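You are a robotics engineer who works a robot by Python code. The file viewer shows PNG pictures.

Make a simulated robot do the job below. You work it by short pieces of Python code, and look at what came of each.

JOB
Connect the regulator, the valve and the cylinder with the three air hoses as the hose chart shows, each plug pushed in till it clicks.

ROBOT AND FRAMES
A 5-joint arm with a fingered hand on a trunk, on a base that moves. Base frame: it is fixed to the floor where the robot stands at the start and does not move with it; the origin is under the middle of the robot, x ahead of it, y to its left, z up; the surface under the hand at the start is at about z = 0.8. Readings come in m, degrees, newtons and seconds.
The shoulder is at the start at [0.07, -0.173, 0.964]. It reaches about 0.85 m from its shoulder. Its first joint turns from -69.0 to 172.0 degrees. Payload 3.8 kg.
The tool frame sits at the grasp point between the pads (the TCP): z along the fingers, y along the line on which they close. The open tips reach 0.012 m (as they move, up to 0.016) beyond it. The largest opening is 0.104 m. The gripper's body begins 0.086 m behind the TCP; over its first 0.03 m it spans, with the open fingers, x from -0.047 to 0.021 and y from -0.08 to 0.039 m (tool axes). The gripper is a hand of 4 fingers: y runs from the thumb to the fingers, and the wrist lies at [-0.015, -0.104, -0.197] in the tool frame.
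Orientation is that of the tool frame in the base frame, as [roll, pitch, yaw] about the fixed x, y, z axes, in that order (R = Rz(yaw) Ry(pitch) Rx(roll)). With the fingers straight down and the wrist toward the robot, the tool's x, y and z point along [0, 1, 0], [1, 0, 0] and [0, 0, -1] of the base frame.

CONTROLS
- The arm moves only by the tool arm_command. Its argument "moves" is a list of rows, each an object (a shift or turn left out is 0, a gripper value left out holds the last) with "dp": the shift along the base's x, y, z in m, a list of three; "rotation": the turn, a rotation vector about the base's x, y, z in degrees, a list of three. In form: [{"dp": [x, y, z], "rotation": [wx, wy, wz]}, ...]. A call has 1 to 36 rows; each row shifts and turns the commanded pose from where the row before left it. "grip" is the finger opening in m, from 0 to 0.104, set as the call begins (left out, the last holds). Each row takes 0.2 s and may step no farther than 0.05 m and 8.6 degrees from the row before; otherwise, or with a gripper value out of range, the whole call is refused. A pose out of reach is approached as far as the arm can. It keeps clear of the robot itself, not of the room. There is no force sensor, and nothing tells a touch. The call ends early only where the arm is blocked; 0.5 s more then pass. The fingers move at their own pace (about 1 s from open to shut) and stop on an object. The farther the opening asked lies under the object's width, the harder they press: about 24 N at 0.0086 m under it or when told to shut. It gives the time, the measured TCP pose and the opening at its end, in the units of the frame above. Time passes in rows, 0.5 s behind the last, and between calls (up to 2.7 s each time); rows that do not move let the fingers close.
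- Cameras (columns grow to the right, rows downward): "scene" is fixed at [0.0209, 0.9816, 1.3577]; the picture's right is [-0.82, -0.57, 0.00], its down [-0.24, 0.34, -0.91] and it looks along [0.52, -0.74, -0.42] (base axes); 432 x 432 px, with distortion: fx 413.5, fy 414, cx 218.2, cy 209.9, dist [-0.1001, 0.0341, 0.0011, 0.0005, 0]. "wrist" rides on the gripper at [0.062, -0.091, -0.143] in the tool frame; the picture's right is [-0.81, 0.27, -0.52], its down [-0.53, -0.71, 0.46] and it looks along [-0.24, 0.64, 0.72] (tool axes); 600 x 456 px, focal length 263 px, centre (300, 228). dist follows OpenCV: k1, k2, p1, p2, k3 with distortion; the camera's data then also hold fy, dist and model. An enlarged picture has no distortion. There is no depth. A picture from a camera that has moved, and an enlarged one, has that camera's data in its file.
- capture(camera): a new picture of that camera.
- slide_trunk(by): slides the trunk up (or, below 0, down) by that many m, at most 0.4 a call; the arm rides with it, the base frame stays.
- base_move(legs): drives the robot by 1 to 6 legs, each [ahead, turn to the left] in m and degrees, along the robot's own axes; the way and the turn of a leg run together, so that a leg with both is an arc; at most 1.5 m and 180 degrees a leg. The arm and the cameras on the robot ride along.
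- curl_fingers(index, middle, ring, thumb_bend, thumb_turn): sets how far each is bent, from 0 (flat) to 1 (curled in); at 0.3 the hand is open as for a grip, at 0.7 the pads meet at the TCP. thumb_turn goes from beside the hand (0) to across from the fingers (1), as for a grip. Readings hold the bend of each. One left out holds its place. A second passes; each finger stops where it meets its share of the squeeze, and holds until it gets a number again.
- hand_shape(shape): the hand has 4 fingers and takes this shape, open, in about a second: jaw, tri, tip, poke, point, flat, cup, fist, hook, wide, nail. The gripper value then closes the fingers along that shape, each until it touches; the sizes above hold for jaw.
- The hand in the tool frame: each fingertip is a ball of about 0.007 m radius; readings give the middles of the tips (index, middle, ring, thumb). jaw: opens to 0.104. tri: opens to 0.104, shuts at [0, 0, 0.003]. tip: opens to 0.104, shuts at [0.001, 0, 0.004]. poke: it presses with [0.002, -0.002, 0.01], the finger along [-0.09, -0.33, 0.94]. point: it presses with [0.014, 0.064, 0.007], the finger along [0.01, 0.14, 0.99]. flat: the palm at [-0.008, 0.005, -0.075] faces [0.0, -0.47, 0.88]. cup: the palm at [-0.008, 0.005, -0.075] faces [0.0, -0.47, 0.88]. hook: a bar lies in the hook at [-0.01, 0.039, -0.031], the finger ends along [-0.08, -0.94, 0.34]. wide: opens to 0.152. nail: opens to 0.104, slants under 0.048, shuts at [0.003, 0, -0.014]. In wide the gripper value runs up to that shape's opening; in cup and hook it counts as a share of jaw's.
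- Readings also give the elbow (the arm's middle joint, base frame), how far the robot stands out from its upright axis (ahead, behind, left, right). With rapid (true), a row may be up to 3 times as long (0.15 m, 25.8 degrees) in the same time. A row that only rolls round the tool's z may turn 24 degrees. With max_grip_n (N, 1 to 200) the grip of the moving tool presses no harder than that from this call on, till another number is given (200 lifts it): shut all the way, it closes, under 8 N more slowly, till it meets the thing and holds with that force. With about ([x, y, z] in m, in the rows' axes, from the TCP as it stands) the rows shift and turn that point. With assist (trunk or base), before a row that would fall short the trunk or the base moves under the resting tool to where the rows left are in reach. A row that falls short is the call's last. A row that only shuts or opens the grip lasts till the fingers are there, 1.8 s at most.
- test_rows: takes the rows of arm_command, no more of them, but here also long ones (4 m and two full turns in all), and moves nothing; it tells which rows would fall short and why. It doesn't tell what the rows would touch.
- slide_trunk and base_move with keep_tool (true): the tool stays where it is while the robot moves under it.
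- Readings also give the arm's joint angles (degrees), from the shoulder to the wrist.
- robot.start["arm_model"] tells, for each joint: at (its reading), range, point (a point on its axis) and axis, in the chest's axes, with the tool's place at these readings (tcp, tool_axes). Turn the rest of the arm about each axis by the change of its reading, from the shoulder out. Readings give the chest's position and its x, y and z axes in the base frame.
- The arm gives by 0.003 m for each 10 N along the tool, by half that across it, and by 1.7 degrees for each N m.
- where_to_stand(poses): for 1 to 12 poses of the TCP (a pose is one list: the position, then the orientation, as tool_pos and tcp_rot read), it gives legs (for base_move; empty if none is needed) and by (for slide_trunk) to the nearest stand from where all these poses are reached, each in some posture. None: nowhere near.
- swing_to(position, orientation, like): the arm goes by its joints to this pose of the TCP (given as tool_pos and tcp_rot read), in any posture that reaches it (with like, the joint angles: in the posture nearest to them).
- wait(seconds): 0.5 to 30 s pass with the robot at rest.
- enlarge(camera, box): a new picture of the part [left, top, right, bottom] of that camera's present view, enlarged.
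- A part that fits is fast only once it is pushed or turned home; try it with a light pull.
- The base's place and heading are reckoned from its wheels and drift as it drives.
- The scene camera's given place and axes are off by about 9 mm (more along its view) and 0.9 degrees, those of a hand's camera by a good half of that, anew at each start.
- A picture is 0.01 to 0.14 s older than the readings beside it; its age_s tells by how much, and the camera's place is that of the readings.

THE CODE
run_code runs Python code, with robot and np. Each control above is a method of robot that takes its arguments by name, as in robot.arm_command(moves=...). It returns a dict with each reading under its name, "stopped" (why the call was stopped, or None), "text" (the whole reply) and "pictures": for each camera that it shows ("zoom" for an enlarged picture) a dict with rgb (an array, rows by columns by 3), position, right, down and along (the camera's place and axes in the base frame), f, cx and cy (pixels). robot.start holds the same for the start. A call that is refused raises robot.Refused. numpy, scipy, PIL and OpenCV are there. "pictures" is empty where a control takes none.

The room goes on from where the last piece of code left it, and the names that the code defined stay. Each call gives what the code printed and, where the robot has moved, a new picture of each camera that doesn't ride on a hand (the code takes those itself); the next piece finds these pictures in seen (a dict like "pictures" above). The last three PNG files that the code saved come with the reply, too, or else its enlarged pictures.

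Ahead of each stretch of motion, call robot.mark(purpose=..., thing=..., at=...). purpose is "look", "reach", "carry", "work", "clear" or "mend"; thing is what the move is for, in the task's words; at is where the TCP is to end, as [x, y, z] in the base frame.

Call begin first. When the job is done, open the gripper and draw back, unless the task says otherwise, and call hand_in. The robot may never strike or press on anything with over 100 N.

Request:
begin()

```text
The code runs in /workdir/runs/start0.
time_s: 0.0
tool_pos: [0.566, -0.1962, 1.2516]
tcp_rot: [179.9, -0.2, 90.1]
opening: 0.1036
shape: jaw
bend: [0.3, 0.3, 0.3, 0.3, 0.97]
fingertips: [[0.0061, 0.058, 0.0029], [-0.0109, 0.0595, 0.0038], [-0.0287, 0.0593, 0.0002], [-0.0002, -0.0587, 0.0016]]
joint angles: [131.7, 3.6, 0.0, 20.5, 0.0, -115.2, -3.5]
elbow: [0.305, -0.1949, 1.2127]
trunk travel left (down, up): [-0.417, 0.523]
robot x, y, heading: [-0.0018, -0.0054, 0.1]
stands out: [0.642, 0.272, 0.309, 0.309]
chest position: [-0.0004, -0.0024, 0.964]
chest axes: [[1.0, 0.0002, 0.0], [-0.0002, 1.0, 0.0001], [0.0, -0.0001, 1.0]]
at 0 s; pictures: scene
```

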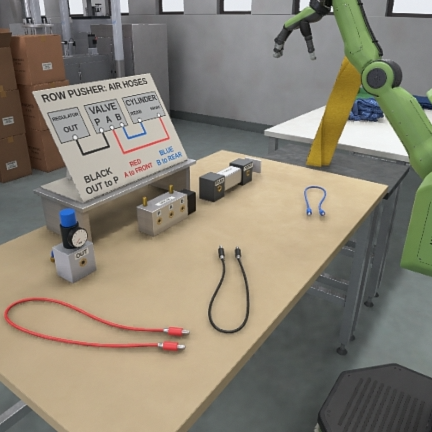

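```python
import numpy as np, cv2, json
from PIL import Image
print(robot.start.keys())
print(robot.start['arm_model'])
print(robot.start['text'])
def save(p,name,scale=1):
    im=Image.fromarray(p['rgb'])
    if scale!=1: im=im.resize((int(im.width*scale),int(im.height*scale)),Image.LANCZOS)
    im.save(name)
r=robot.enlarge(camera='scene',box=[25,65,195,235]); print(r['text']); print({k:v for k,v in r['pictures']['zoom'].items() if k!='rgb'}, r['pictures']['zoom']['rgb'].shape)
save(r['pictures']['zoom'],'a.png')
r=robot.capture(camera='wrist'); print(r['text']); save(r['pictures']['wrist'],'b.png',1.5)
w0=r['pictures']['wrist']
print({k:v for k,v in w0.items() if k!='rgb'})
r=robot.capture(camera='scene'); save(r['pictures']['scene'],'c.png',2)
s0=r['pictures']['scene']
print({k:v for k,v in s0.items() if k!='rgb'})
```

```text
dict_keys(['stopped', 'text', 'time_s', 'tool_pos', 'tcp_rot', 'opening', 'shape', 'bend', 'fingertips', 'joint angles', 'elbow', 'trunk travel left (down, up)', 'robot x, y, heading', 'stands out', 'chest position', 'chest axes', 'pictures', 'arm_model'])
{'at': [131.7, 3.57, 0.0, 20.47, 0.0, -115.17, -3.55], 'range': [[-66.0, 170.0], [-23.0, 147.0], [0.0, 0.0], [2.0, 144.0], [0.0, 0.0], [-115.0, 115.0], [-172.0, 172.0]], 'point': [[0.07, -0.1003, 0.0001], [0.07, -0.1694, 0.0001], [0.1459, -0.1758, 0.0677], [0.3033, -0.1906, 0.2476], [0.3717, -0.1965, 0.3139], [0.4614, -0.2077, 0.4841], [0.4945, -0.2075, 0.4402]], 'axis': [[0.0, -1.0, 0.0001], [0.6652, -0.0001, -0.7467], [0.0, 0.0, 0.0], [-0.0465, -0.9981, -0.0413], [0.0, 0.0, 0.0], [-0.0465, -0.9981, -0.0413], [0.6019, 0.005, -0.7985]], 'slides': [False, False, False, False, False, False, False], 'tcp': [0.5659, -0.1916, 0.287], 'tool_axes': [[-0.0029, 1.0, 0.0041], [1.0, 0.0029, 0.0002], [0.0002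, 0.0041, -1.0]]}
time_s: 0.0
tool_pos: [0.566, -0.1962, 1.2516]
tcp_rot: [179.9, -0.2, 90.1]
opening: 0.1036
shape: jaw
bend: [0.3, 0.3, 0.3, 0.3, 0.97]
fingertips: [[0.0061, 0.058, 0.0029], [-0.0109, 0.0595, 0.0038], [-0.0287, 0.0593, 0.0002], [-0.0002, -0.0587, 0.0016]]
joint angles: [131.7, 3.6, 0.0, 20.5, 0.0, -115.2, -3.5]
elbow: [0.305, -0.1949, 1.2127]
trunk travel left (down, up): [-0.417, 0.523]
robot x, y, heading: [-0.0018, -0.0054, 0.1]
stands out: [0.642, 0.272, 0.309, 0.309]
chest position: [-0.0004, -0.0024, 0.964]
chest axes: [[1.0, 0.0002, 0.0], [-0.0002, 1.0, 0.0001], [0.0, -0.0001, 1.0]]
2.45 times; it has an f, cx and cy of its own
{'position': array([0.0209, 0.9816, 1.3577]), 'right': array([-0.8185, -0.5746,  0.    ]), 'down': array([-0.2412,  0.3436, -0.9076]), 'along': array([ 0.5215, -0.7428, -0.4198]), 'f': 1011.1, 'cx': 488.8, 'cy': 368.0, 'age_s': 0.118} (432, 432, 3)
taken
{'position': array([ 0.4756, -0.1343,  1.3937]), 'right': array([ 0.2774, -0.8124,  0.513 ]), 'down': array([-0.7125, -0.5322, -0.4575]), 'along': array([ 0.6447, -0.2386, -0.7263]), 'f': 263.1, 'cx': 300.0, 'cy': 228.0, 'age_s': 0.132}
{'position': array([0.0209, 0.9816, 1.3577]), 'right': array([-0.8185, -0.5746,  0.    ]), 'down': array([-0.2412,  0.3436, -0.9076]), 'along': array([ 0.5215, -0.7428, -0.4198]), 'f': 413.5, 'cx': 218.2, 'cy': 209.9, 'fy': 414.0, 'dist': array([-0.1001,  0.0341,  0.0011,  0.0005,  0.    ]), 'model': 'radial', 'age_s': 0.118}
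at 0 s; pictures: a.png, b.png, c.png
```

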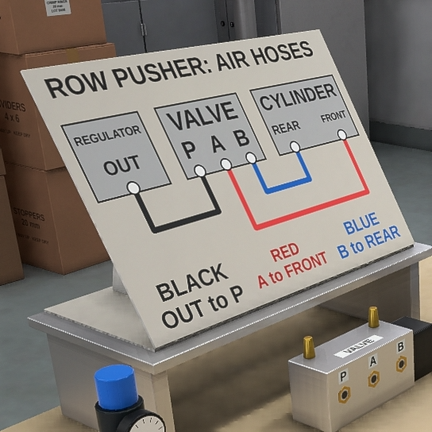

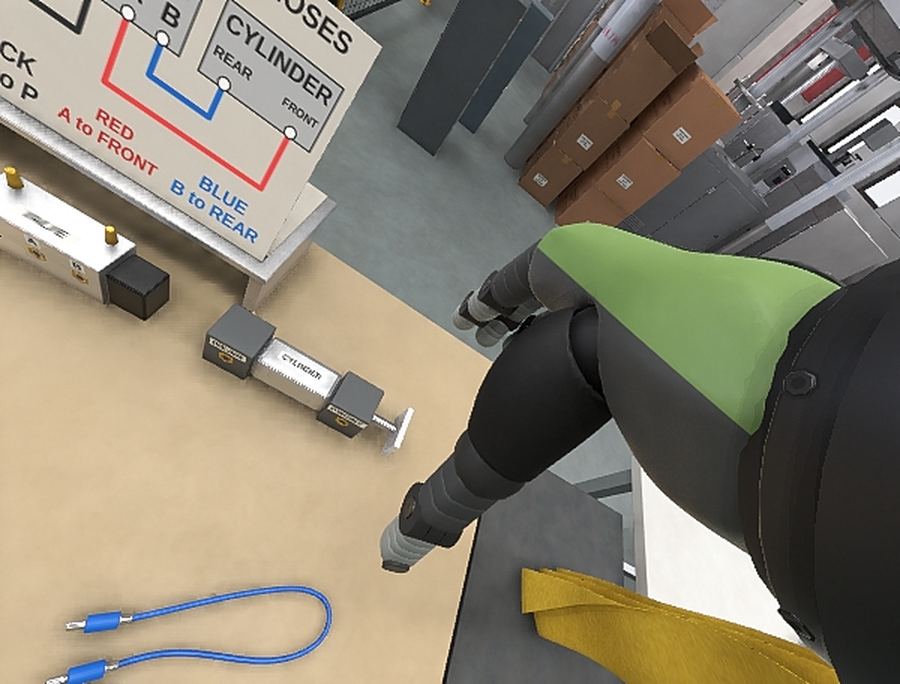

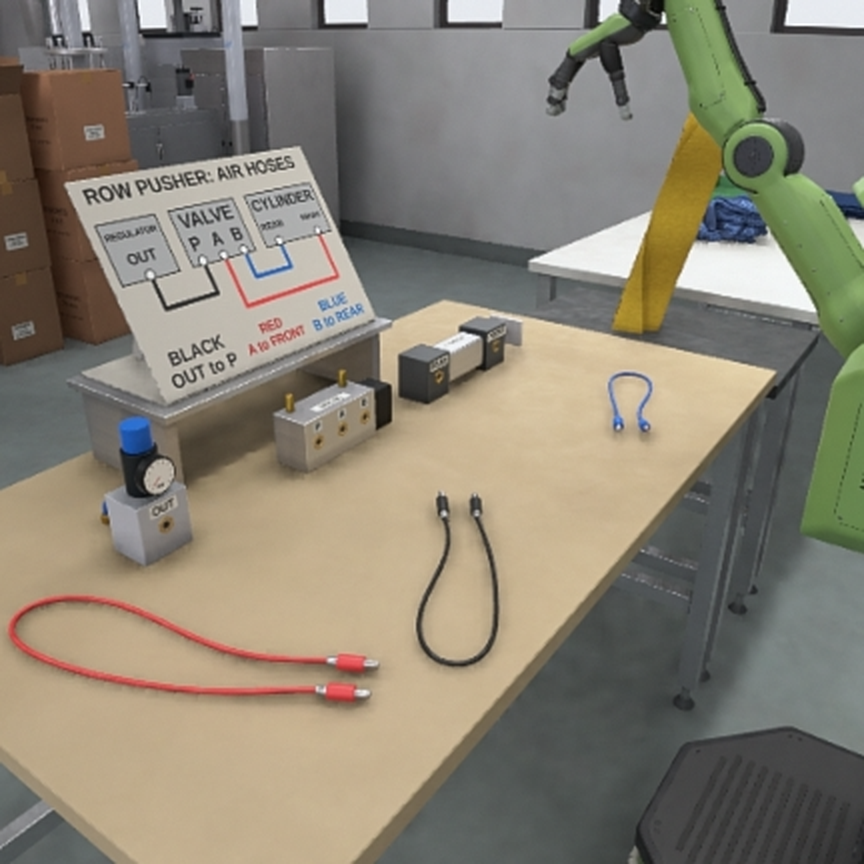

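```python
Z={}
def zoom(cam,box,name=None,scale=2):
    r=robot.enlarge(camera=cam,box=box); p=r['pictures']['zoom']
    if name: save(p,name,scale)
    return p
Z['valve']=zoom('scene',[130,172,202,244],'a.png')
Z['cyl']=zoom('scene',[194,145,266,217],'b.png')
Z['reg']=zoom('scene',[38,207,118,287],'c.png')
for k in Z: print(k,Z[k]['f'],Z[k]['cx'],Z[k]['cy'],Z[k]['along'])
```

```text
valve 2463.1 528.4 227.4 [ 0.5215 -0.7428 -0.4198]
cyl 2471.9 145.1 389.4 [ 0.5215 -0.7428 -0.4198]
reg 2142.4 954.5 20.0 [ 0.5215 -0.7428 -0.4198]
at 0 s; pictures: a.png, b.png, c.png
```

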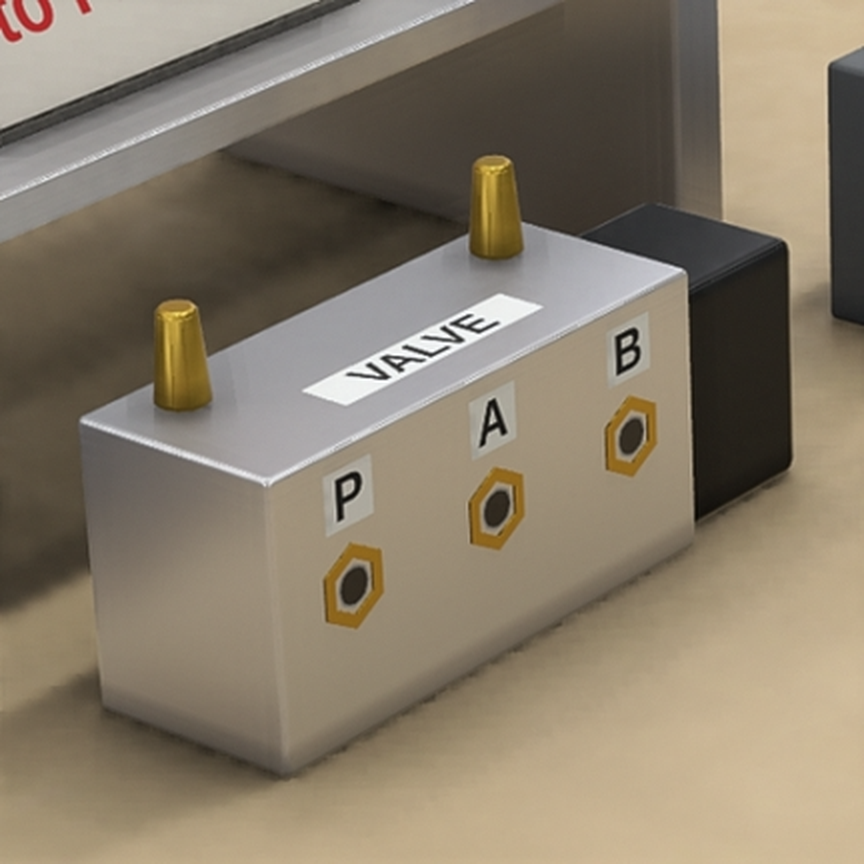

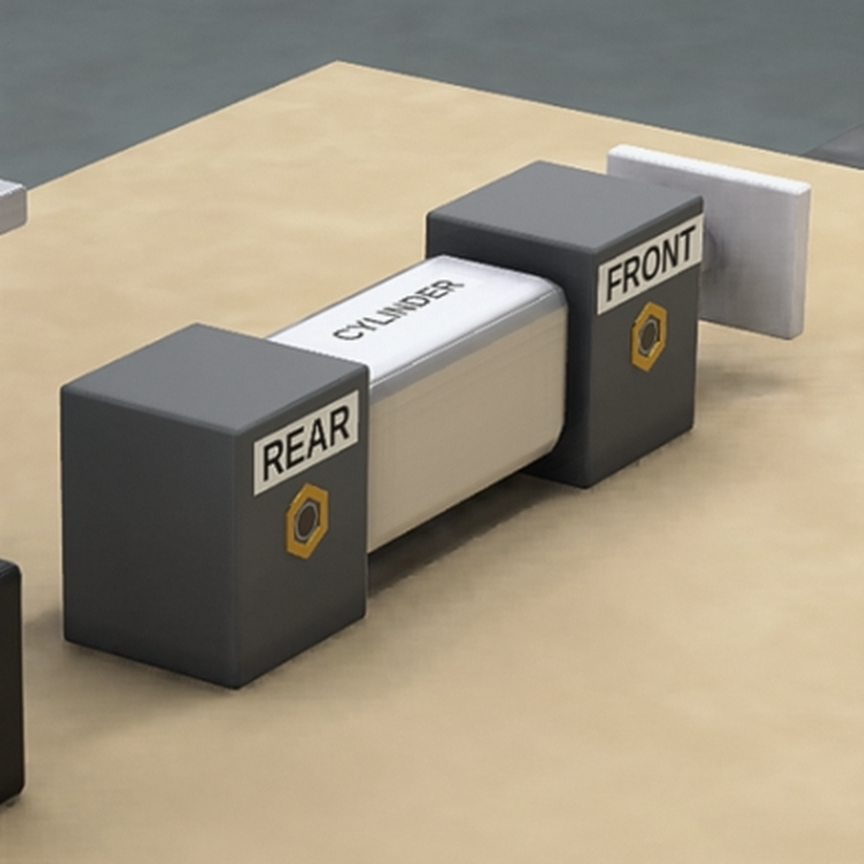

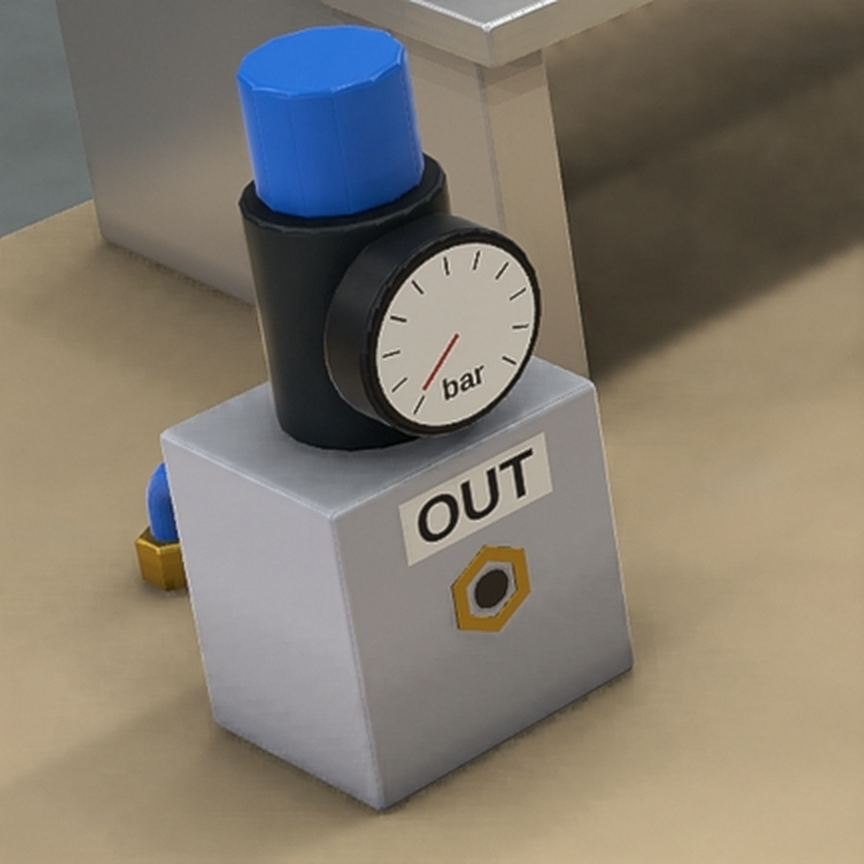

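```python
Z['red']=zoom('scene',[135,305,207,377],'a.png')
Z['black']=zoom('scene',[194,220,266,292],'b.png')
Z['blue']=zoom('scene',[280,165,352,237],'c.png')
for k in Z: print(k,Z[k]['f'],Z[k]['cx'],Z[k]['cy'],Z[k]['along'])
```

```text
valve 2463.1 528.4 227.4 [ 0.5215 -0.7428 -0.4198]
cyl 2471.9 145.1 389.4 [ 0.5215 -0.7428 -0.4198]
reg 2142.4 954.5 20.0 [ 0.5215 -0.7428 -0.4198]
red 2394.8 494.2 -552.8 [ 0.5215 -0.7428 -0.4198]
black 2471.9 145.1 -60.4 [ 0.5215 -0.7428 -0.4198]
blue 2434.2 -364.7 269.1 [ 0.5215 -0.7428 -0.4198]
at 0 s; pictures: a.png, b.png, c.png
```

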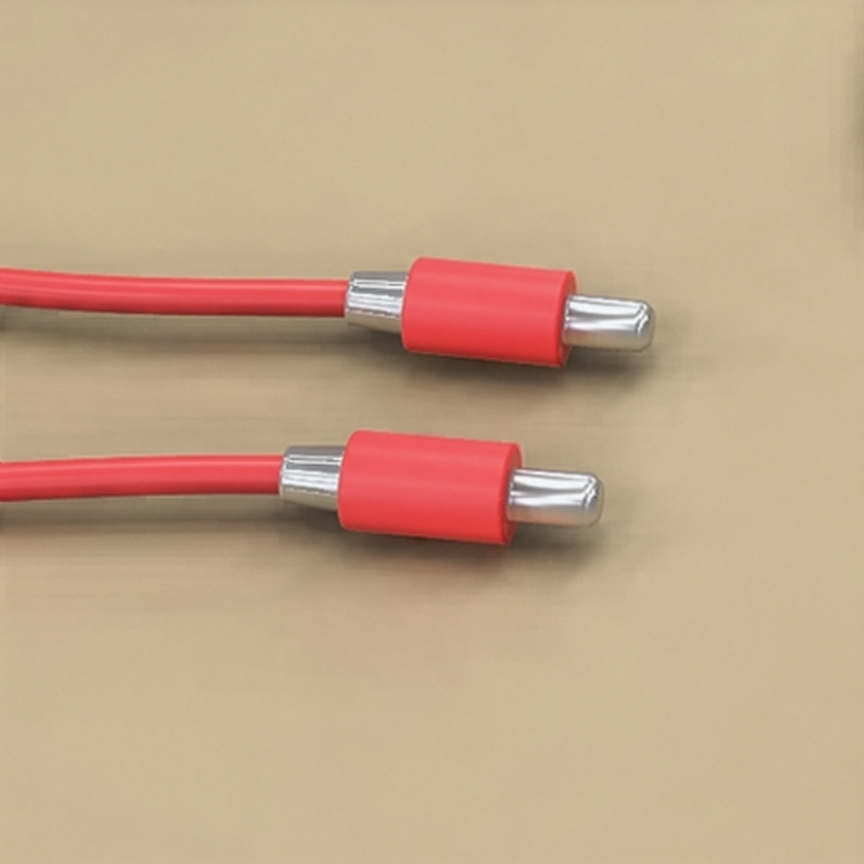

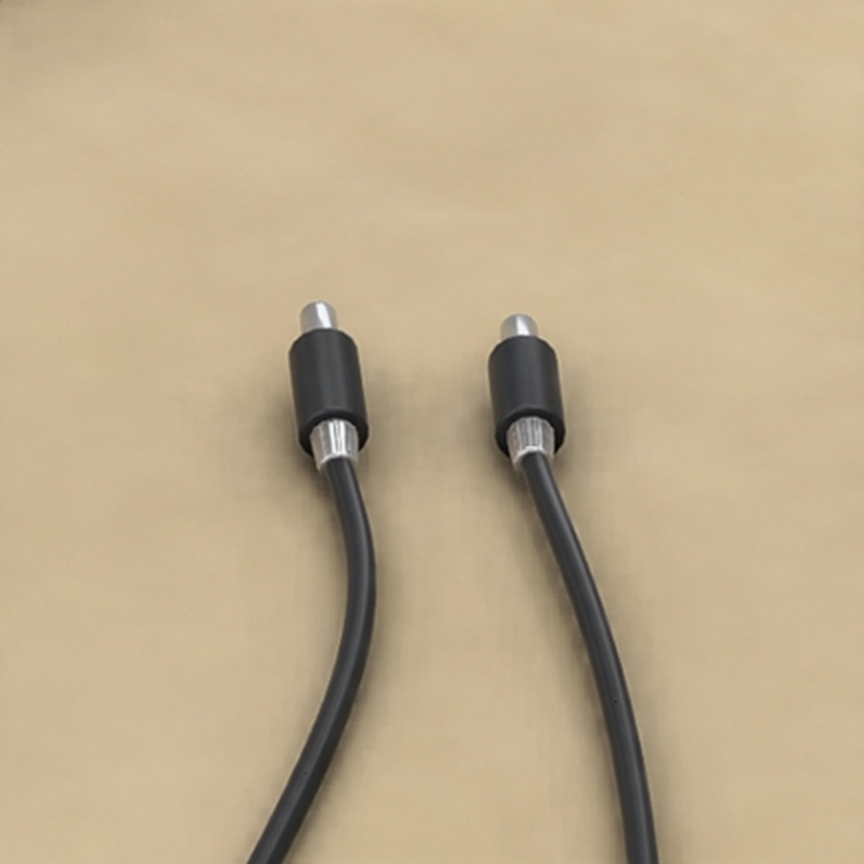

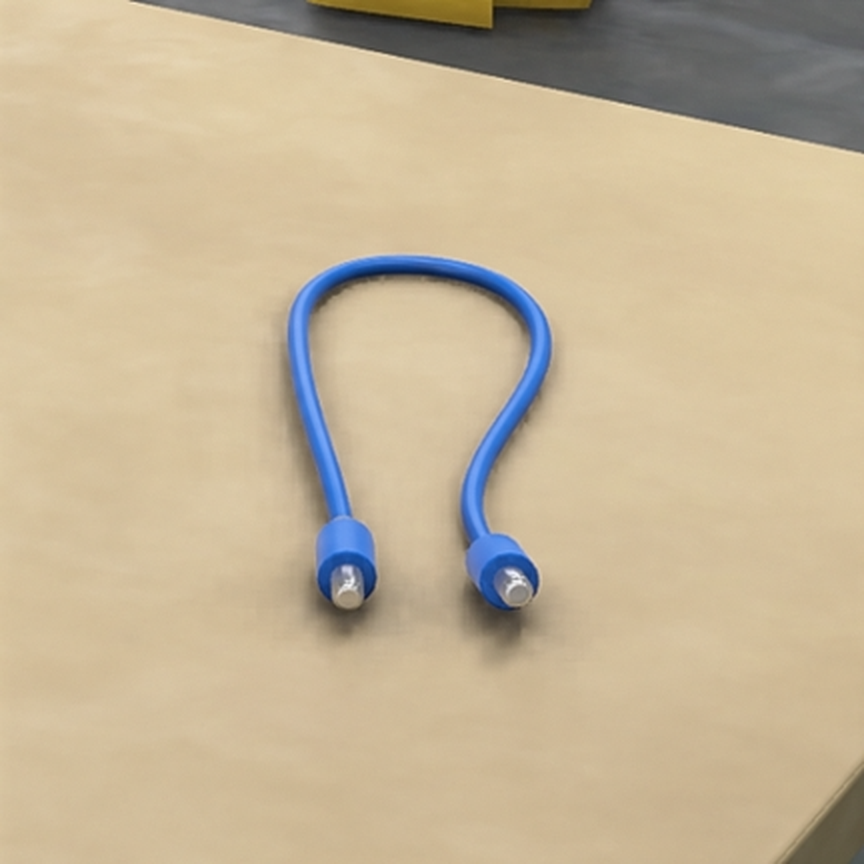

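```python
Z['w_valve']=zoom('wrist',[0,100,130,230],'a.png',1.6)
Z['w_cyl']=zoom('wrist',[130,180,280,330],'b.png',1.6)
Z['w_blue']=zoom('wrist',[20,356,120,456],'c.png',1.6)
for k in Z: print(k,Z[k]['f'],Z[k]['cx'],Z[k]['cy'],Z[k]['along'],Z[k]['rgb'].shape)
```

```text
valve 2463.1 528.4 227.4 [ 0.5215 -0.7428 -0.4198] (432, 432, 3)
cyl 2471.9 145.1 389.4 [ 0.5215 -0.7428 -0.4198] (432, 432, 3)
reg 2142.4 954.5 20.0 [ 0.5215 -0.7428 -0.4198] (432, 432, 3)
red 2394.8 494.2 -552.8 [ 0.5215 -0.7428 -0.4198] (432, 432, 3)
black 2471.9 145.1 -60.4 [ 0.5215 -0.7428 -0.4198] (432, 432, 3)
blue 2434.2 -364.7 269.1 [ 0.5215 -0.7428 -0.4198] (432, 432, 3)
w_valve 923.0 1052.3 449.0 [ 0.6447 -0.2386 -0.7263] (456, 600, 3)
w_cyl 799.9 588.8 145.9 [ 0.6447 -0.2386 -0.7263] (456, 600, 3)
w_blue 1199.9 1348.8 -583.7 [ 0.6447 -0.2386 -0.7263] (456, 600, 3)
at 0 s; pictures: a.png, b.png, c.png
```

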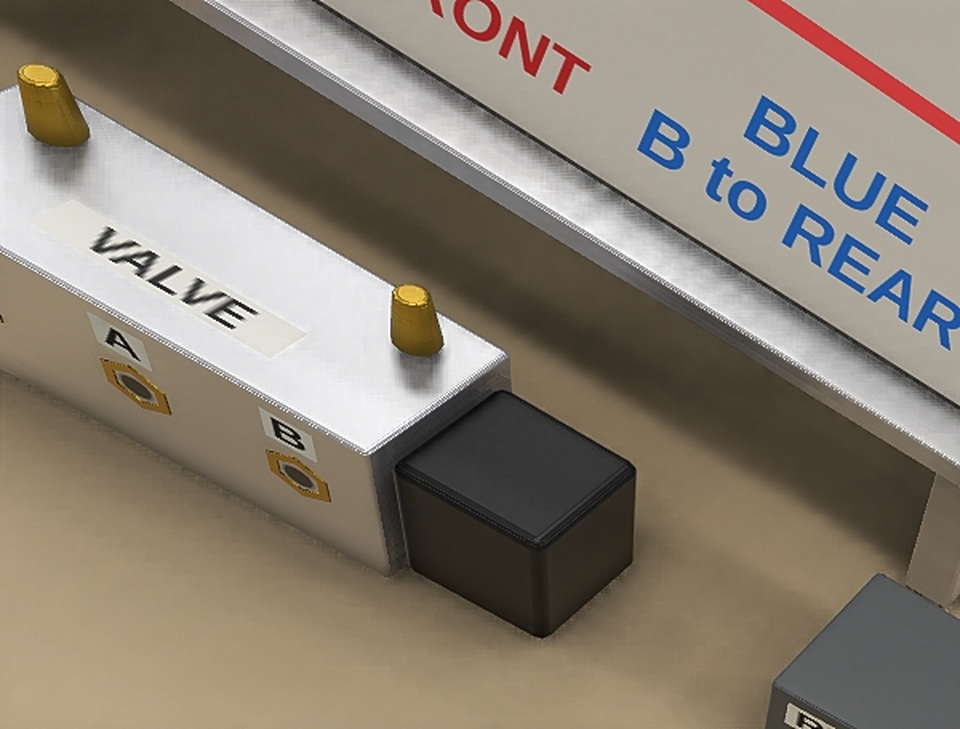

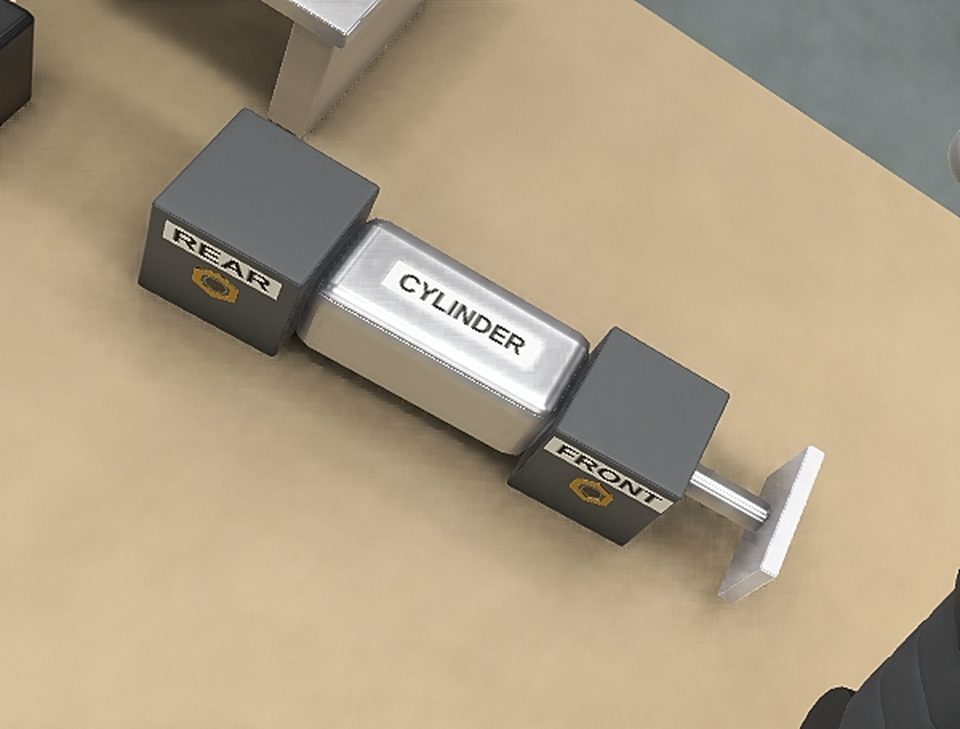

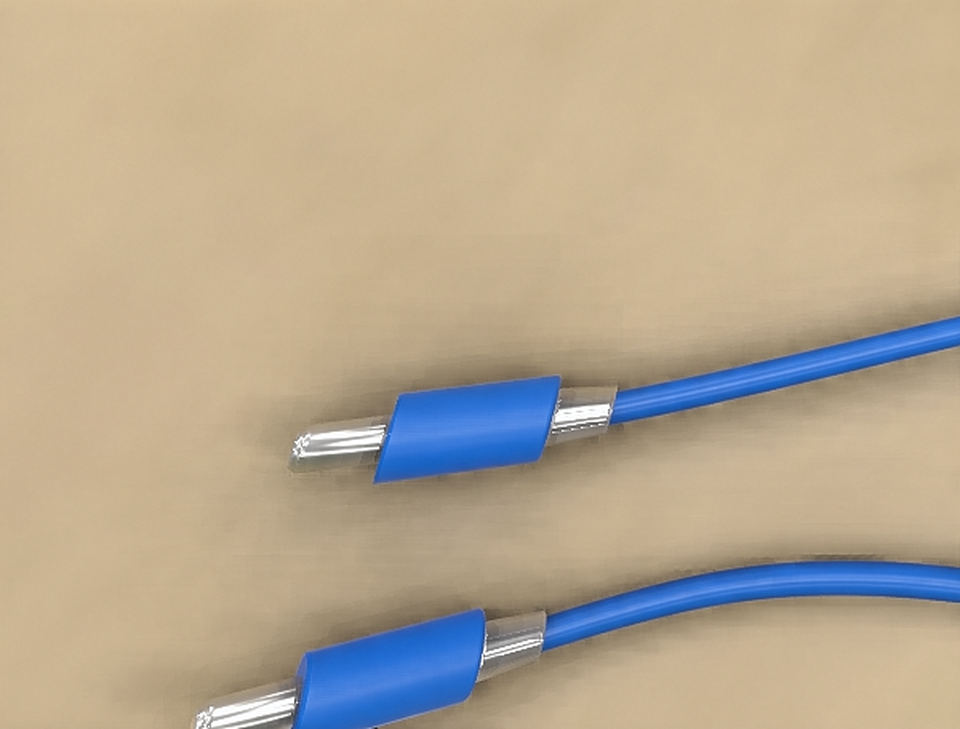

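```python
from scipy.spatial.transform import Rotation as Rot
np.set_printoptions(precision=4,suppress=True,linewidth=150)
def ray(p,u,v,s=1):
    u=u/s; v=v/s
    if 'dist' in p and p.get('dist') is not None:
        K=np.array([[p['f'],0,p['cx']],[0,p.get('fy',p['f']),p['cy']],[0,0,1]])
        x,y=cv2.undistortPoints(np.array([[[u,v]]],float),K,np.array(p['dist']))[0,0]
    else:
        x=(u-p['cx'])/p['f']; y=(v-p['cy'])/p['f']
    d=np.array(p['along'])+x*np.array(p['right'])+y*np.array(p['down'])
    return np.array(p['position']),d/np.linalg.norm(d)
def tri(*rays):
    A=np.zeros((3,3));b=np.zeros(3)
    for o,d in rays:
        M=np.eye(3)-np.outer(d,d);A+=M;b+=M@o
    X=np.linalg.solve(A,b)
    return X,[round(float(np.linalg.norm(np.cross(X-o,d))),4) for o,d in rays]
def onz(r,z):
    o,d=r; return o+d*(z-o[2])/d[2]
def proj(p,X,s=1):
    d=np.array(X)-p['position']; z=d@p['along']
    x=d@p['right']/z; y=d@p['down']/z
    if p.get('dist') is not None:
        k1,k2,p1,p2,k3=p['dist']; r2=x*x+y*y; k=1+k1*r2+k2*r2*r2
        x,y=x*k+2*p1*x*y+p2*(r2+2*x*x), y*k+p1*(r2+2*y*y)+2*p2*x*y
    return np.array([p['cx']+p['f']*x,p['cy']+p.get('fy',p['f'])*y])*s
pairs={
'A':(('valve',496,508),('w_valve',136,386)),
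'B':(('valve',631,436),('w_valve',298,476)),
'v_ftr':(('valve',686,270),('w_valve',367,453)),
'v_fbr':(('valve',694,543),('w_valve',389,577)),
'sil1':(('valve',175,306),('w_valve',38,74)),
'sil2':(('valve',492,161),('w_valve',410,294)),
'REAR':(('cyl',307,521),('w_cyl',215,284)),
'FRONT':(('cyl',649,336),('w_cyl',591,492)),
'c1t':(('cyl',236,433),('w_cyl',153,205)),
'c1b':(('cyl',237,689),('w_cyl',138,283)),
'c2b':(('cyl',366,615),('w_cyl',275,356)),
'c3b':(('cyl',587,489),('w_cyl',508,483)),
'c4b':(('cyl',694,427),('w_cyl',623,546)),
'c4t':(('cyl',704,197),('w_cyl',681,499)),
'c1tb':(('cyl',62,387),('w_cyl',246,109)),
'b1tip':(('blue',348,598),('w_blue',292,453)),
'b2tip':(('blue',518,594),('w_blue',194,720)),
}
for k,(a,b) in pairs.items():
    print(k,*tri(ray(Z[a[0]],a[1],a[2],2),ray(Z[b[0]],b[1],b[2],1.6)))
for k,a in {'red1tip':('red',654,326),'red1rear':('red',347,298),'red2tip':('red',602,500),'red2rear':('red',281,476),'blk1tip':('black',317,310),'blk1rear':('black',337,462),'blk2tip':('black',518,322),'blk2rear':('black',532,460)}.items():
    print(k,onz(ray(Z[a[0]],a[1],a[2],2),0.81))
for k,a in {'reg_fl':('reg',382,811),'reg_fr':('reg',634,668),'reg_bl':('reg',215,722),'v_fl':('valve',285,775),'v_fr':('valve',694,543),'v_bl':('valve',103,706)}.items():
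    print(k,onz(ray(Z[a[0]],a[1],a[2],2),0.80))
for uv in [(776,372),(445,300),(370,864),(140,864),(0,490),(0,745)]:
    print(uv,onz(ray(s0,*uv,2),0.8))
```

```text
A [0.7182 0.2063 0.8611] [0.0066, 0.0066]
B [0.718  0.1571 0.8613] [0.0066, 0.0066]
v_ftr [0.7198 0.1326 0.8957] [0.0065, 0.0065]
v_fbr [0.7188 0.1338 0.8234] [0.0066, 0.0066]
sil1 [0.7627 0.2603 0.9191] [0.0072, 0.0072]
sil2 [0.7626 0.152  0.9194] [0.0074, 0.0074]
REAR [ 0.7173 -0.028   0.863 ] [0.0064, 0.0064]
FRONT [ 0.7154 -0.2001  0.866 ] [0.0061, 0.0061]
c1t [0.7189 0.0012 0.8962] [0.0072, 0.0072]
c1b [0.7184 0.0027 0.8247] [0.0065, 0.0065]
c2b [ 0.7186 -0.0583  0.8252] [0.0063, 0.0063]
c3b [ 0.7173 -0.1705  0.8271] [0.0059, 0.0059]
c4b [ 0.7164 -0.2296  0.8285] [0.0058, 0.0058]
c4t [ 0.7162 -0.2302  0.9003] [0.0059, 0.0059]
c1tb [0.7755 0.0015 0.8962] [0.0077, 0.0077]
b1tip [ 0.4284 -0.0731  0.8335] [0.0033, 0.0033]
b2tip [ 0.3921 -0.0884  0.8388] [0.0019, 0.0019]
red1tip [0.4224 0.5061 0.81  ]
red1rear [0.4685 0.5302 0.81  ]
red2tip [0.4042 0.5419 0.81  ]
red2rear [0.4493 0.5671 0.81  ]
blk1tip [0.5655 0.1956 0.81  ]
blk1rear [0.5255 0.2458 0.81  ]
blk2tip [0.5261 0.1744 0.81  ]
blk2rear [0.4923 0.2215 0.81  ]
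reg_fl [0.7571 0.5262 0.8   ]
reg_fr [0.757  0.4555 0.8   ]
reg_bl [0.8182 0.526  0.8   ]
v_fl [0.7595 0.2473 0.8   ]
v_fr [0.7595 0.0936 0.8   ]
v_bl [0.8198 0.2469 0.8   ]
(776, 372) [ 0.3163 -0.5451  0.8   ]
(445, 300) [ 1.0815 -0.5641  0.8   ]
(370, 864) [0.2976 0.6747 0.8   ]
(140, 864) [0.4382 0.7781 0.8   ]
(0, 490) [1.0777 0.533  0.8   ]
(0, 745) [0.6368 0.7791 0.8   ]
at 0 s; pictures: none, as the robot has not moved
```

```python
am=robot.start['arm_model']
IDX=[0,1,3,5,6]
Q0=np.array(am['at'])[IDX]; AX=np.array(am['axis'])[IDX]; AX/=np.linalg.norm(AX,axis=1)[:,None]; PT=np.array(am['point'])[IDX]
RNG=np.array(am['range'])[IDX]
TCP0=np.array(am['tcp']); R0=np.array(am['tool_axes']).T
u_,_,v_=np.linalg.svd(R0); R0=u_@v_
print(R0, Rot.from_euler('xyz',robot.start['tcp_rot'],degrees=True).as_matrix())
def rod(a,t):
    K=np.array([[0,-a[2],a[1]],[a[2],0,-a[0]],[-a[1],a[0],0]]); return np.eye(3)+np.sin(t)*K+(1-np.cos(t))*K@K
def Rz(d): return rod([0,0,1],np.radians(d))
def Ry(d): return rod([0,1,0],np.radians(d))
def Rx(d): return rod([1,0,0],np.radians(d))
def fk_c(q,full=False):
    R=np.eye(3);t=np.zeros(3);pts=[];axs=[]
    for i in range(5):
        pts.append(R@PT[i]+t);axs.append(R@AX[i])
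        Ri=rod(AX[i],np.radians(q[i]-Q0[i])); t=t+R@(PT[i]-Ri@PT[i]); R=R@Ri
    if full: return R@TCP0+t,R@R0,pts,axs
    return R@TCP0+t,R@R0
def fk(q,b,full=False):
    # b = x,y,heading,chest z
    Rb=Rz(b[2]);tb=np.array([b[0],b[1],b[3]])
    o=fk_c(q,full)
    if full: return Rb@o[0]+tb,Rb@o[1],[Rb@p+tb for p in o[2]],[Rb@a for a in o[3]]
    return Rb@o[0]+tb,Rb@o[1]
p,R,pts,axs=fk_c([0,0,0,0,0],True); print(p,R,np.array(pts),np.array(axs))
print('roll axis in tool',R0.T@AX[4],R0.T@(PT[4]-TCP0),R0.T@(PT[3]-TCP0))
r=robot.test_rows(moves=[{'dp':[0,0,-0.3]}]); print(r['text'])
for pose in [[0.70,-0.2,0.85,180,0,180],[0.70,-0.2,0.85,180,0,0],[0.70,0.2,0.85,180,0,180],[0.70,0.2,0.85,180,0,0],[0.43,-0.1,0.82,180,0,112]]:
    r=robot.where_to_stand(poses=[pose]); print(pose,r['text'])
```

```text
[[-0.0029  1.      0.0002]
 [ 1.      0.0029  0.0041]
 [ 0.0041  0.0002 -1.    ]] [[-0.0017  1.      0.0017]
 [ 1.      0.0017  0.0035]
 [ 0.0035  0.0017 -1.    ]]
[ 0.0348 -0.1545 -0.8432] [[ 0.0001  0.7987 -0.6018]
 [ 1.     -0.0001 -0.    ]
 [-0.0001 -0.6018 -0.7987]] [[ 0.07   -0.1003  0.0001]
 [ 0.07   -0.1694  0.0001]
 [ 0.0996 -0.1695 -0.3394]
 [ 0.07   -0.1695 -0.6228]
 [ 0.07   -0.1696 -0.6778]] [[ 0.     -1.      0.0001]
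 [-1.     -0.      0.0001]
 [ 0.     -1.      0.0001]
 [ 0.     -1.      0.0001]
 [-0.     -0.0001 -1.    ]]
roll axis in tool [-0.      0.6018  0.7987] [-0.0151 -0.0714 -0.1533] [-0.015  -0.1045 -0.1972]
would fall short: row 1 (row 1: joint 4 at its end (1 is at the shoulder); short by 0.298 m and 0.0 degrees; the last pose is in reach with the trunk moved by -0.3 m; with assist the robot looks for a place from which the rows are in reach)
fingertips at the last pose, as now bent (base frame): [[0.624, -0.189, 0.948], [0.625, -0.206, 0.947], [0.625, -0.223, 0.951], [0.507, -0.195, 0.949]]
[0.7, -0.2, 0.85, 180, 0, 180] legs: None
by: None
[0.7, -0.2, 0.85, 180, 0, 0] legs: None
by: None
[0.7, 0.2, 0.85, 180, 0, 180] legs: [[0.0, -45.0], [0.1061, 0.0], [0.0, 105.0]]
by: 0.1
[0.7, 0.2, 0.85, 180, 0, 0] legs: [[0.0, 71.6], [0.4743, 0.0], [0.0, -41.6]]
by: 0.4
[0.43, -0.1, 0.82, 180, 0, 112] legs: [[0.0, -90.0], [0.075, 0.0], [0.0, 105.0]]
by: 0.2
at 0 s; pictures: scene
```

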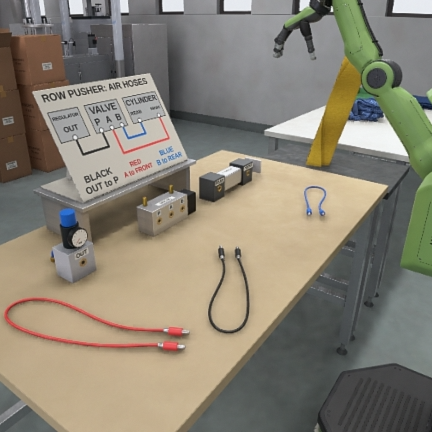

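```python
Z['hand']=zoom('scene',[262,0,342,80],'a.png')
Z['base']=zoom('scene',[232,232,432,432],'b.png')
Z['w_hand']=zoom('wrist',[220,170,420,400],'c.png',1.6)
```

```text
at 0 s; pictures: a.png, b.png, c.png
```

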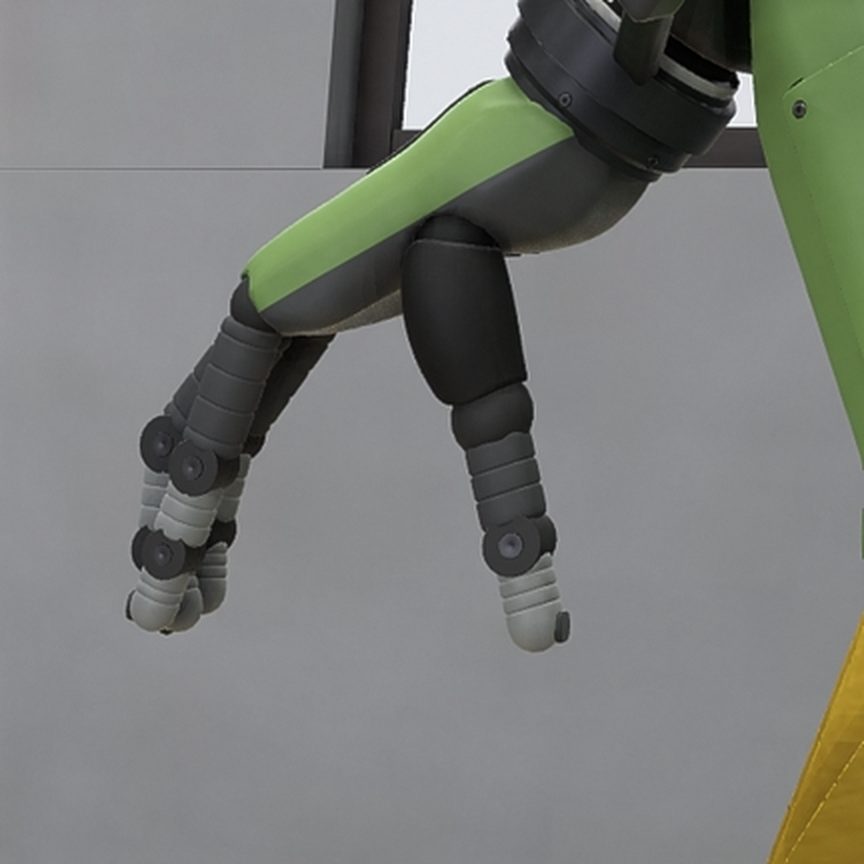

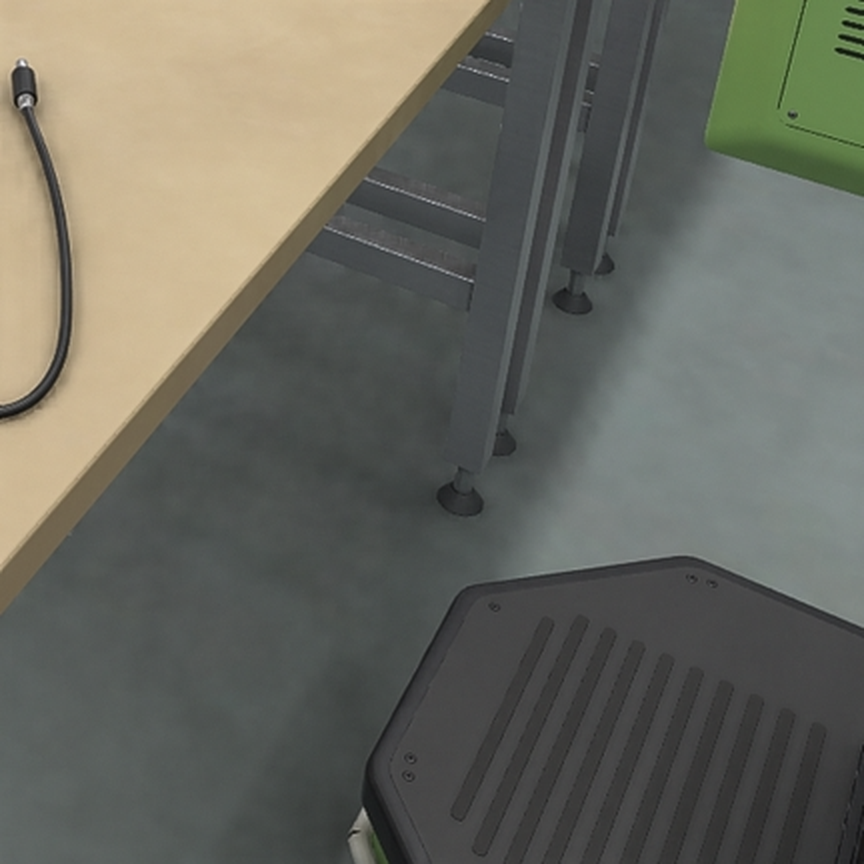

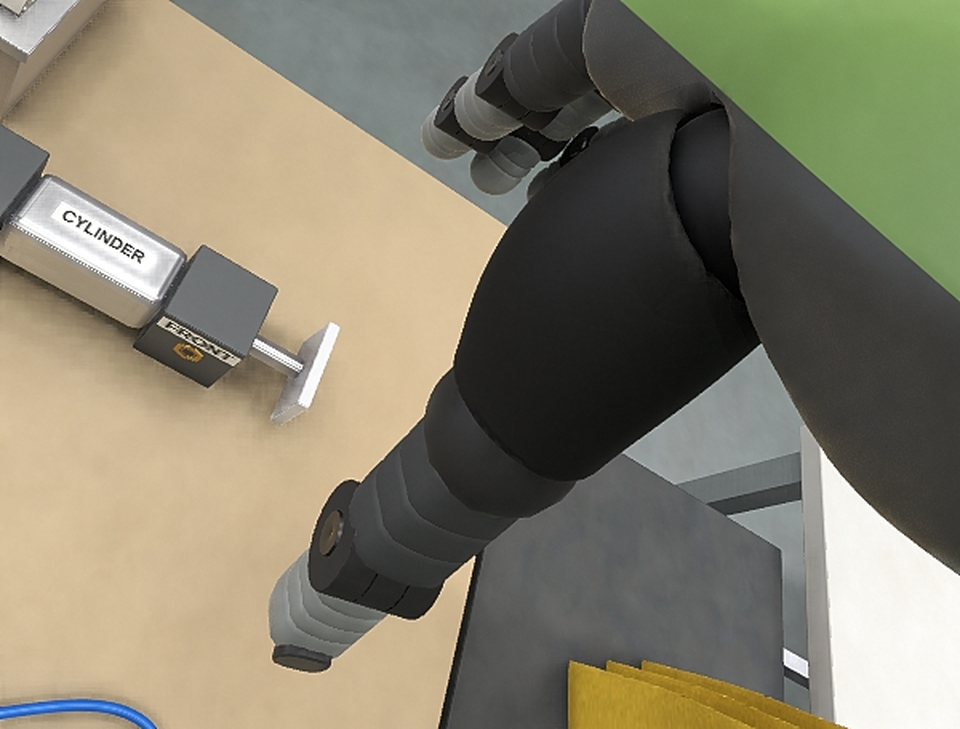

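```python
from scipy.optimize import least_squares, brentq
SH=np.array([0.07,-0.1694,0.0]); UA=np.array([0.0296,-0.3394]); FA=np.array([-0.0296,-0.2834])
WT=np.array([-0.015,-0.1045,-0.1972]); RT=np.array([0,0.6018,0.7987])
_,RZERO=fk_c([0,0,0,0,0])
def wrap(a): return (a+180)%360-180
def ik_c(p,R,br=0):
    """returns q, out-of-plane error (deg)"""
    W=p+R@WT-SH; D=np.linalg.norm(W); l1=np.linalg.norm(UA); l2=np.linalg.norm(FA)
    c=(D*D-l1*l1-l2*l2)/(2*l1*l2)
    if abs(c)>1: return None,None
    off=np.arctan2(UA[0],-UA[1])-np.arctan2(FA[0],-FA[1])
    j4=np.arccos(c)+off
    wx=UA[0]+FA[0]*np.cos(j4)-FA[1]*np.sin(j4); wz=UA[1]+FA[0]*np.sin(j4)+FA[1]*np.cos(j4)
    s=W[1]/wz
    if abs(s)>1: return None,None
    j2=np.arcsin(s)
    if br: j2=np.pi-j2
    z2=wz*np.cos(j2)
    j1=np.arctan2(W[0],-W[2])-np.arctan2(wx,-z2)
    Rf=rod([0,-1,0],j1)@rod([-1,0,0],j2)@rod([0,-1,0],j4)
    r=Rf.T@(R@RT)
    err=np.degrees(np.arcsin(r[1])); j6=np.arctan2(r[0],-r[2])
    M=(Rf@rod([0,-1,0],j6)).T@R@RZERO.T
    j7=-np.arctan2(M[1,0]-M[0,1],M[0,0]+M[1,1])
    q=np.degrees([j1,j2,j4,j6,j7]); q[0]=wrap(q[0]-50)+50; q[1]=wrap(q[1]-60)+60
    return q,err
def ik(p,R,b,br=0):
    Rb=Rz(b[2]); return ik_c(Rb.T@(np.array(p)-[b[0],b[1],b[3]]),Rb.T@R,br)
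def margin(q): return float(np.min(np.minimum(q-RNG[:,0],RNG[:,1]-q)))
print(ik_c(*fk_c([60,30,70,-50,100])))
HMIN,HMAX=0.547,1.487
def solve_h(p,R,b3,hs=np.arange(0.8,1.4871,0.0229)):
    out=[]
    for br in (0,1):
        prev=None
        for h in hs:
            q,e=ik(p,R,[*b3,h],br)
            if q is not None and prev is not None and prev[1]*e<=0:
                hh=prev[0]+(h-prev[0])*prev[1]/(prev[1]-e+1e-12); q2,e2=ik(p,R,[*b3,hh],br)
                if q2 is not None and margin(q2)>0: out.append((hh,q2))
            prev=(h,e) if q is not None else None
    return out
def Rdown(yaw): return Rz(yaw)@np.array([[0,1,0],[1,0,0],[0,0,-1.]])
import time
t=time.time()
# map: plug direction heading relative to reach bearing
for bear in (15,0,-20,-40,-60,-90):
  for dist in (0.3,0.4,0.5,0.6):
    p=np.array([SH[0]+dist*np.cos(np.radians(bear)),SH[1]+dist*np.sin(np.radians(bear)),0.82])
    s=[]
    for yaw in range(-180,180,10):
        o=solve_h(p,Rdown(yaw+bear),[0,0,0])
        if o: s.append(f"{yaw}:{o[0][0]:.2f}")
    print(bear,dist,' '.join(s))
print(time.time()-t)
for y in (0.08,0.12,0.16):
    o,d=ray(s0,805,535,2); print(o+d*(y-o[1])/d[1])
```

```text
(array([ 60.0467,  30.0032,  69.9538, -49.9899,  99.9729]), np.float64(0.011106914307166213))
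15 0.3 0:1.22
15 0.4 0:1.34 160:1.35
15 0.5 0:1.45 10:1.13
15 0.6 
0 0.3 50:1.04 60:1.03 70:0.92
0 0.4 
0 0.5 
0 0.6 
-20 0.3 -10:1.21 0:1.31 20:1.16 30:1.18 50:1.20 60:1.20 70:1.20 80:1.20 90:1.19 100:1.19 110:1.18 120:1.18 130:1.18 140:1.18 150:1.20
-20 0.4 -20:1.17 -10:1.29 0:1.46 10:1.18 20:1.16 30:1.15 40:1.15 50:1.14 60:1.14 70:1.13 80:1.11 90:1.10 100:1.08 110:0.83 120:0.86 130:0.88 140:1.05
-20 0.5 -20:1.17 -10:1.34 10:1.18 20:1.13 30:1.10 40:1.07 50:1.04 60:1.00
-20 0.6 -10:1.35 30:0.97
-40 0.3 -120:1.47 -30:1.22 -20:1.24 -10:1.26 0:1.28 10:1.32 40:1.28 50:1.29 110:1.27
-40 0.4 -120:1.41 -50:1.23 -40:1.26 -30:1.29 -20:1.32 -10:1.36 0:1.43 10:1.25 20:1.24 80:1.24 90:1.23 100:1.22 110:1.21 120:1.20 130:1.20
code8:23: RuntimeWarning: invalid value encountered in arcsin
  err=np.degrees(np.arcsin(r[1])); j6=np.arctan2(r[0],-r[2])
-40 0.5 -140:1.25 -50:1.22 -40:1.27 -30:1.32 -20:1.37 -10:1.44 20:1.22 30:1.21 40:1.20 50:1.19 60:1.18 70:1.17 80:1.15 90:1.13 100:1.10 110:1.08 120:1.05 130:0.82 140:1.03 150:1.04
-40 0.6 -40:1.00 -30:1.29 -20:1.36 20:1.17 30:1.14 40:1.11 50:1.08 60:1.03 70:0.85
-60 0.3 -80:1.47 -70:1.42 -60:1.38 -50:1.36 -40:1.34 -30:1.32 -20:1.31 -10:1.30 40:1.45 50:1.40 60:1.38 70:1.36 80:1.35 90:1.34 100:1.33
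-60 0.4 -80:1.48 -70:1.46 -60:1.44 -50:1.43 -40:1.41 -30:1.41 -20:1.41 -10:1.41 0:1.41 10:1.44 20:1.34 30:1.35 40:1.35 50:1.34 60:1.34
-60 0.5 -80:1.41 -70:1.42 -60:1.43 -50:1.43 -40:1.44 -30:1.45 -20:1.46 50:1.29 120:1.16 130:1.14
-60 0.6 -80:1.23 -70:1.28 -60:1.31 -50:1.35 -40:1.37 30:1.22 70:1.13 80:1.08
-90 0.3 -30:1.46 -20:1.41 -10:1.35 90:1.45 100:1.42 110:1.40
-90 0.4 -10:1.46 0:1.38 70:1.46 80:1.43 90:1.41 100:1.38 110:1.36 120:1.34
-90 0.5 10:1.37 20:1.45 30:1.45 40:1.44 50:1.42 60:1.40 70:1.37 80:1.35 90:1.32 100:1.30 110:1.27 120:1.24 130:1.22
-90 0.6 20:1.31 30:1.32 40:1.31 50:1.29 90:0.99
9.993733167648315
[0.1295 0.08   0.8401]
[0.1247 0.12   0.8631]
[0.1199 0.16   0.8861]
at 0 s; pictures: none, as the robot has not moved
```

```python
Z['chart']=zoom('scene',[85,85,175,175],'a.png')
Z['w_chart']=zoom('wrist',[60,0,260,180],'b.png',1.6)
for k in ['hand','w_hand','chart','w_chart']: print(k,Z[k]['f'],Z[k]['cx'],Z[k]['cy'])
st=robot.start
Rt0=Rot.from_euler('xyz',st['tcp_rot'],degrees=True).as_matrix(); pt0=np.array(st['tool_pos'])
for f in st['fingertips']:
    X=pt0+Rt0@np.array(f); print(X,proj(Z['hand'],X,2),proj(Z['w_hand'],X,1.6))
Rc=np.array([w0['right'],w0['down'],w0['along']]).T
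print(Rt0.T@Rc, Rt0.T@(w0['position']-pt0))
```

```text
hand 2082.3 -217.8 1092.9
w_hand 521.7 260.3 115.0
chart 1929.2 634.0 594.6
w_chart 666.6 654.7 577.6
[ 0.624  -0.19    1.2488] [172.1366 665.4396] [463.5752 145.7612]
[ 0.6255 -0.207   1.2479] [193.8725 664.4566] [514.498  178.6073]
[ 0.6254 -0.2248  1.2514] [222.4455 647.7735] [574.9977 208.744 ]
[ 0.5073 -0.1965  1.2499] [553.4461 680.7602] [330.1659 639.8367]
[[-0.8111 -0.5325 -0.2423]
 [ 0.2769 -0.7142  0.643 ]
 [-0.5154  0.4544  0.7266]] [ 0.0626 -0.09   -0.142 ]
at 0 s; pictures: a.png, b.png
```

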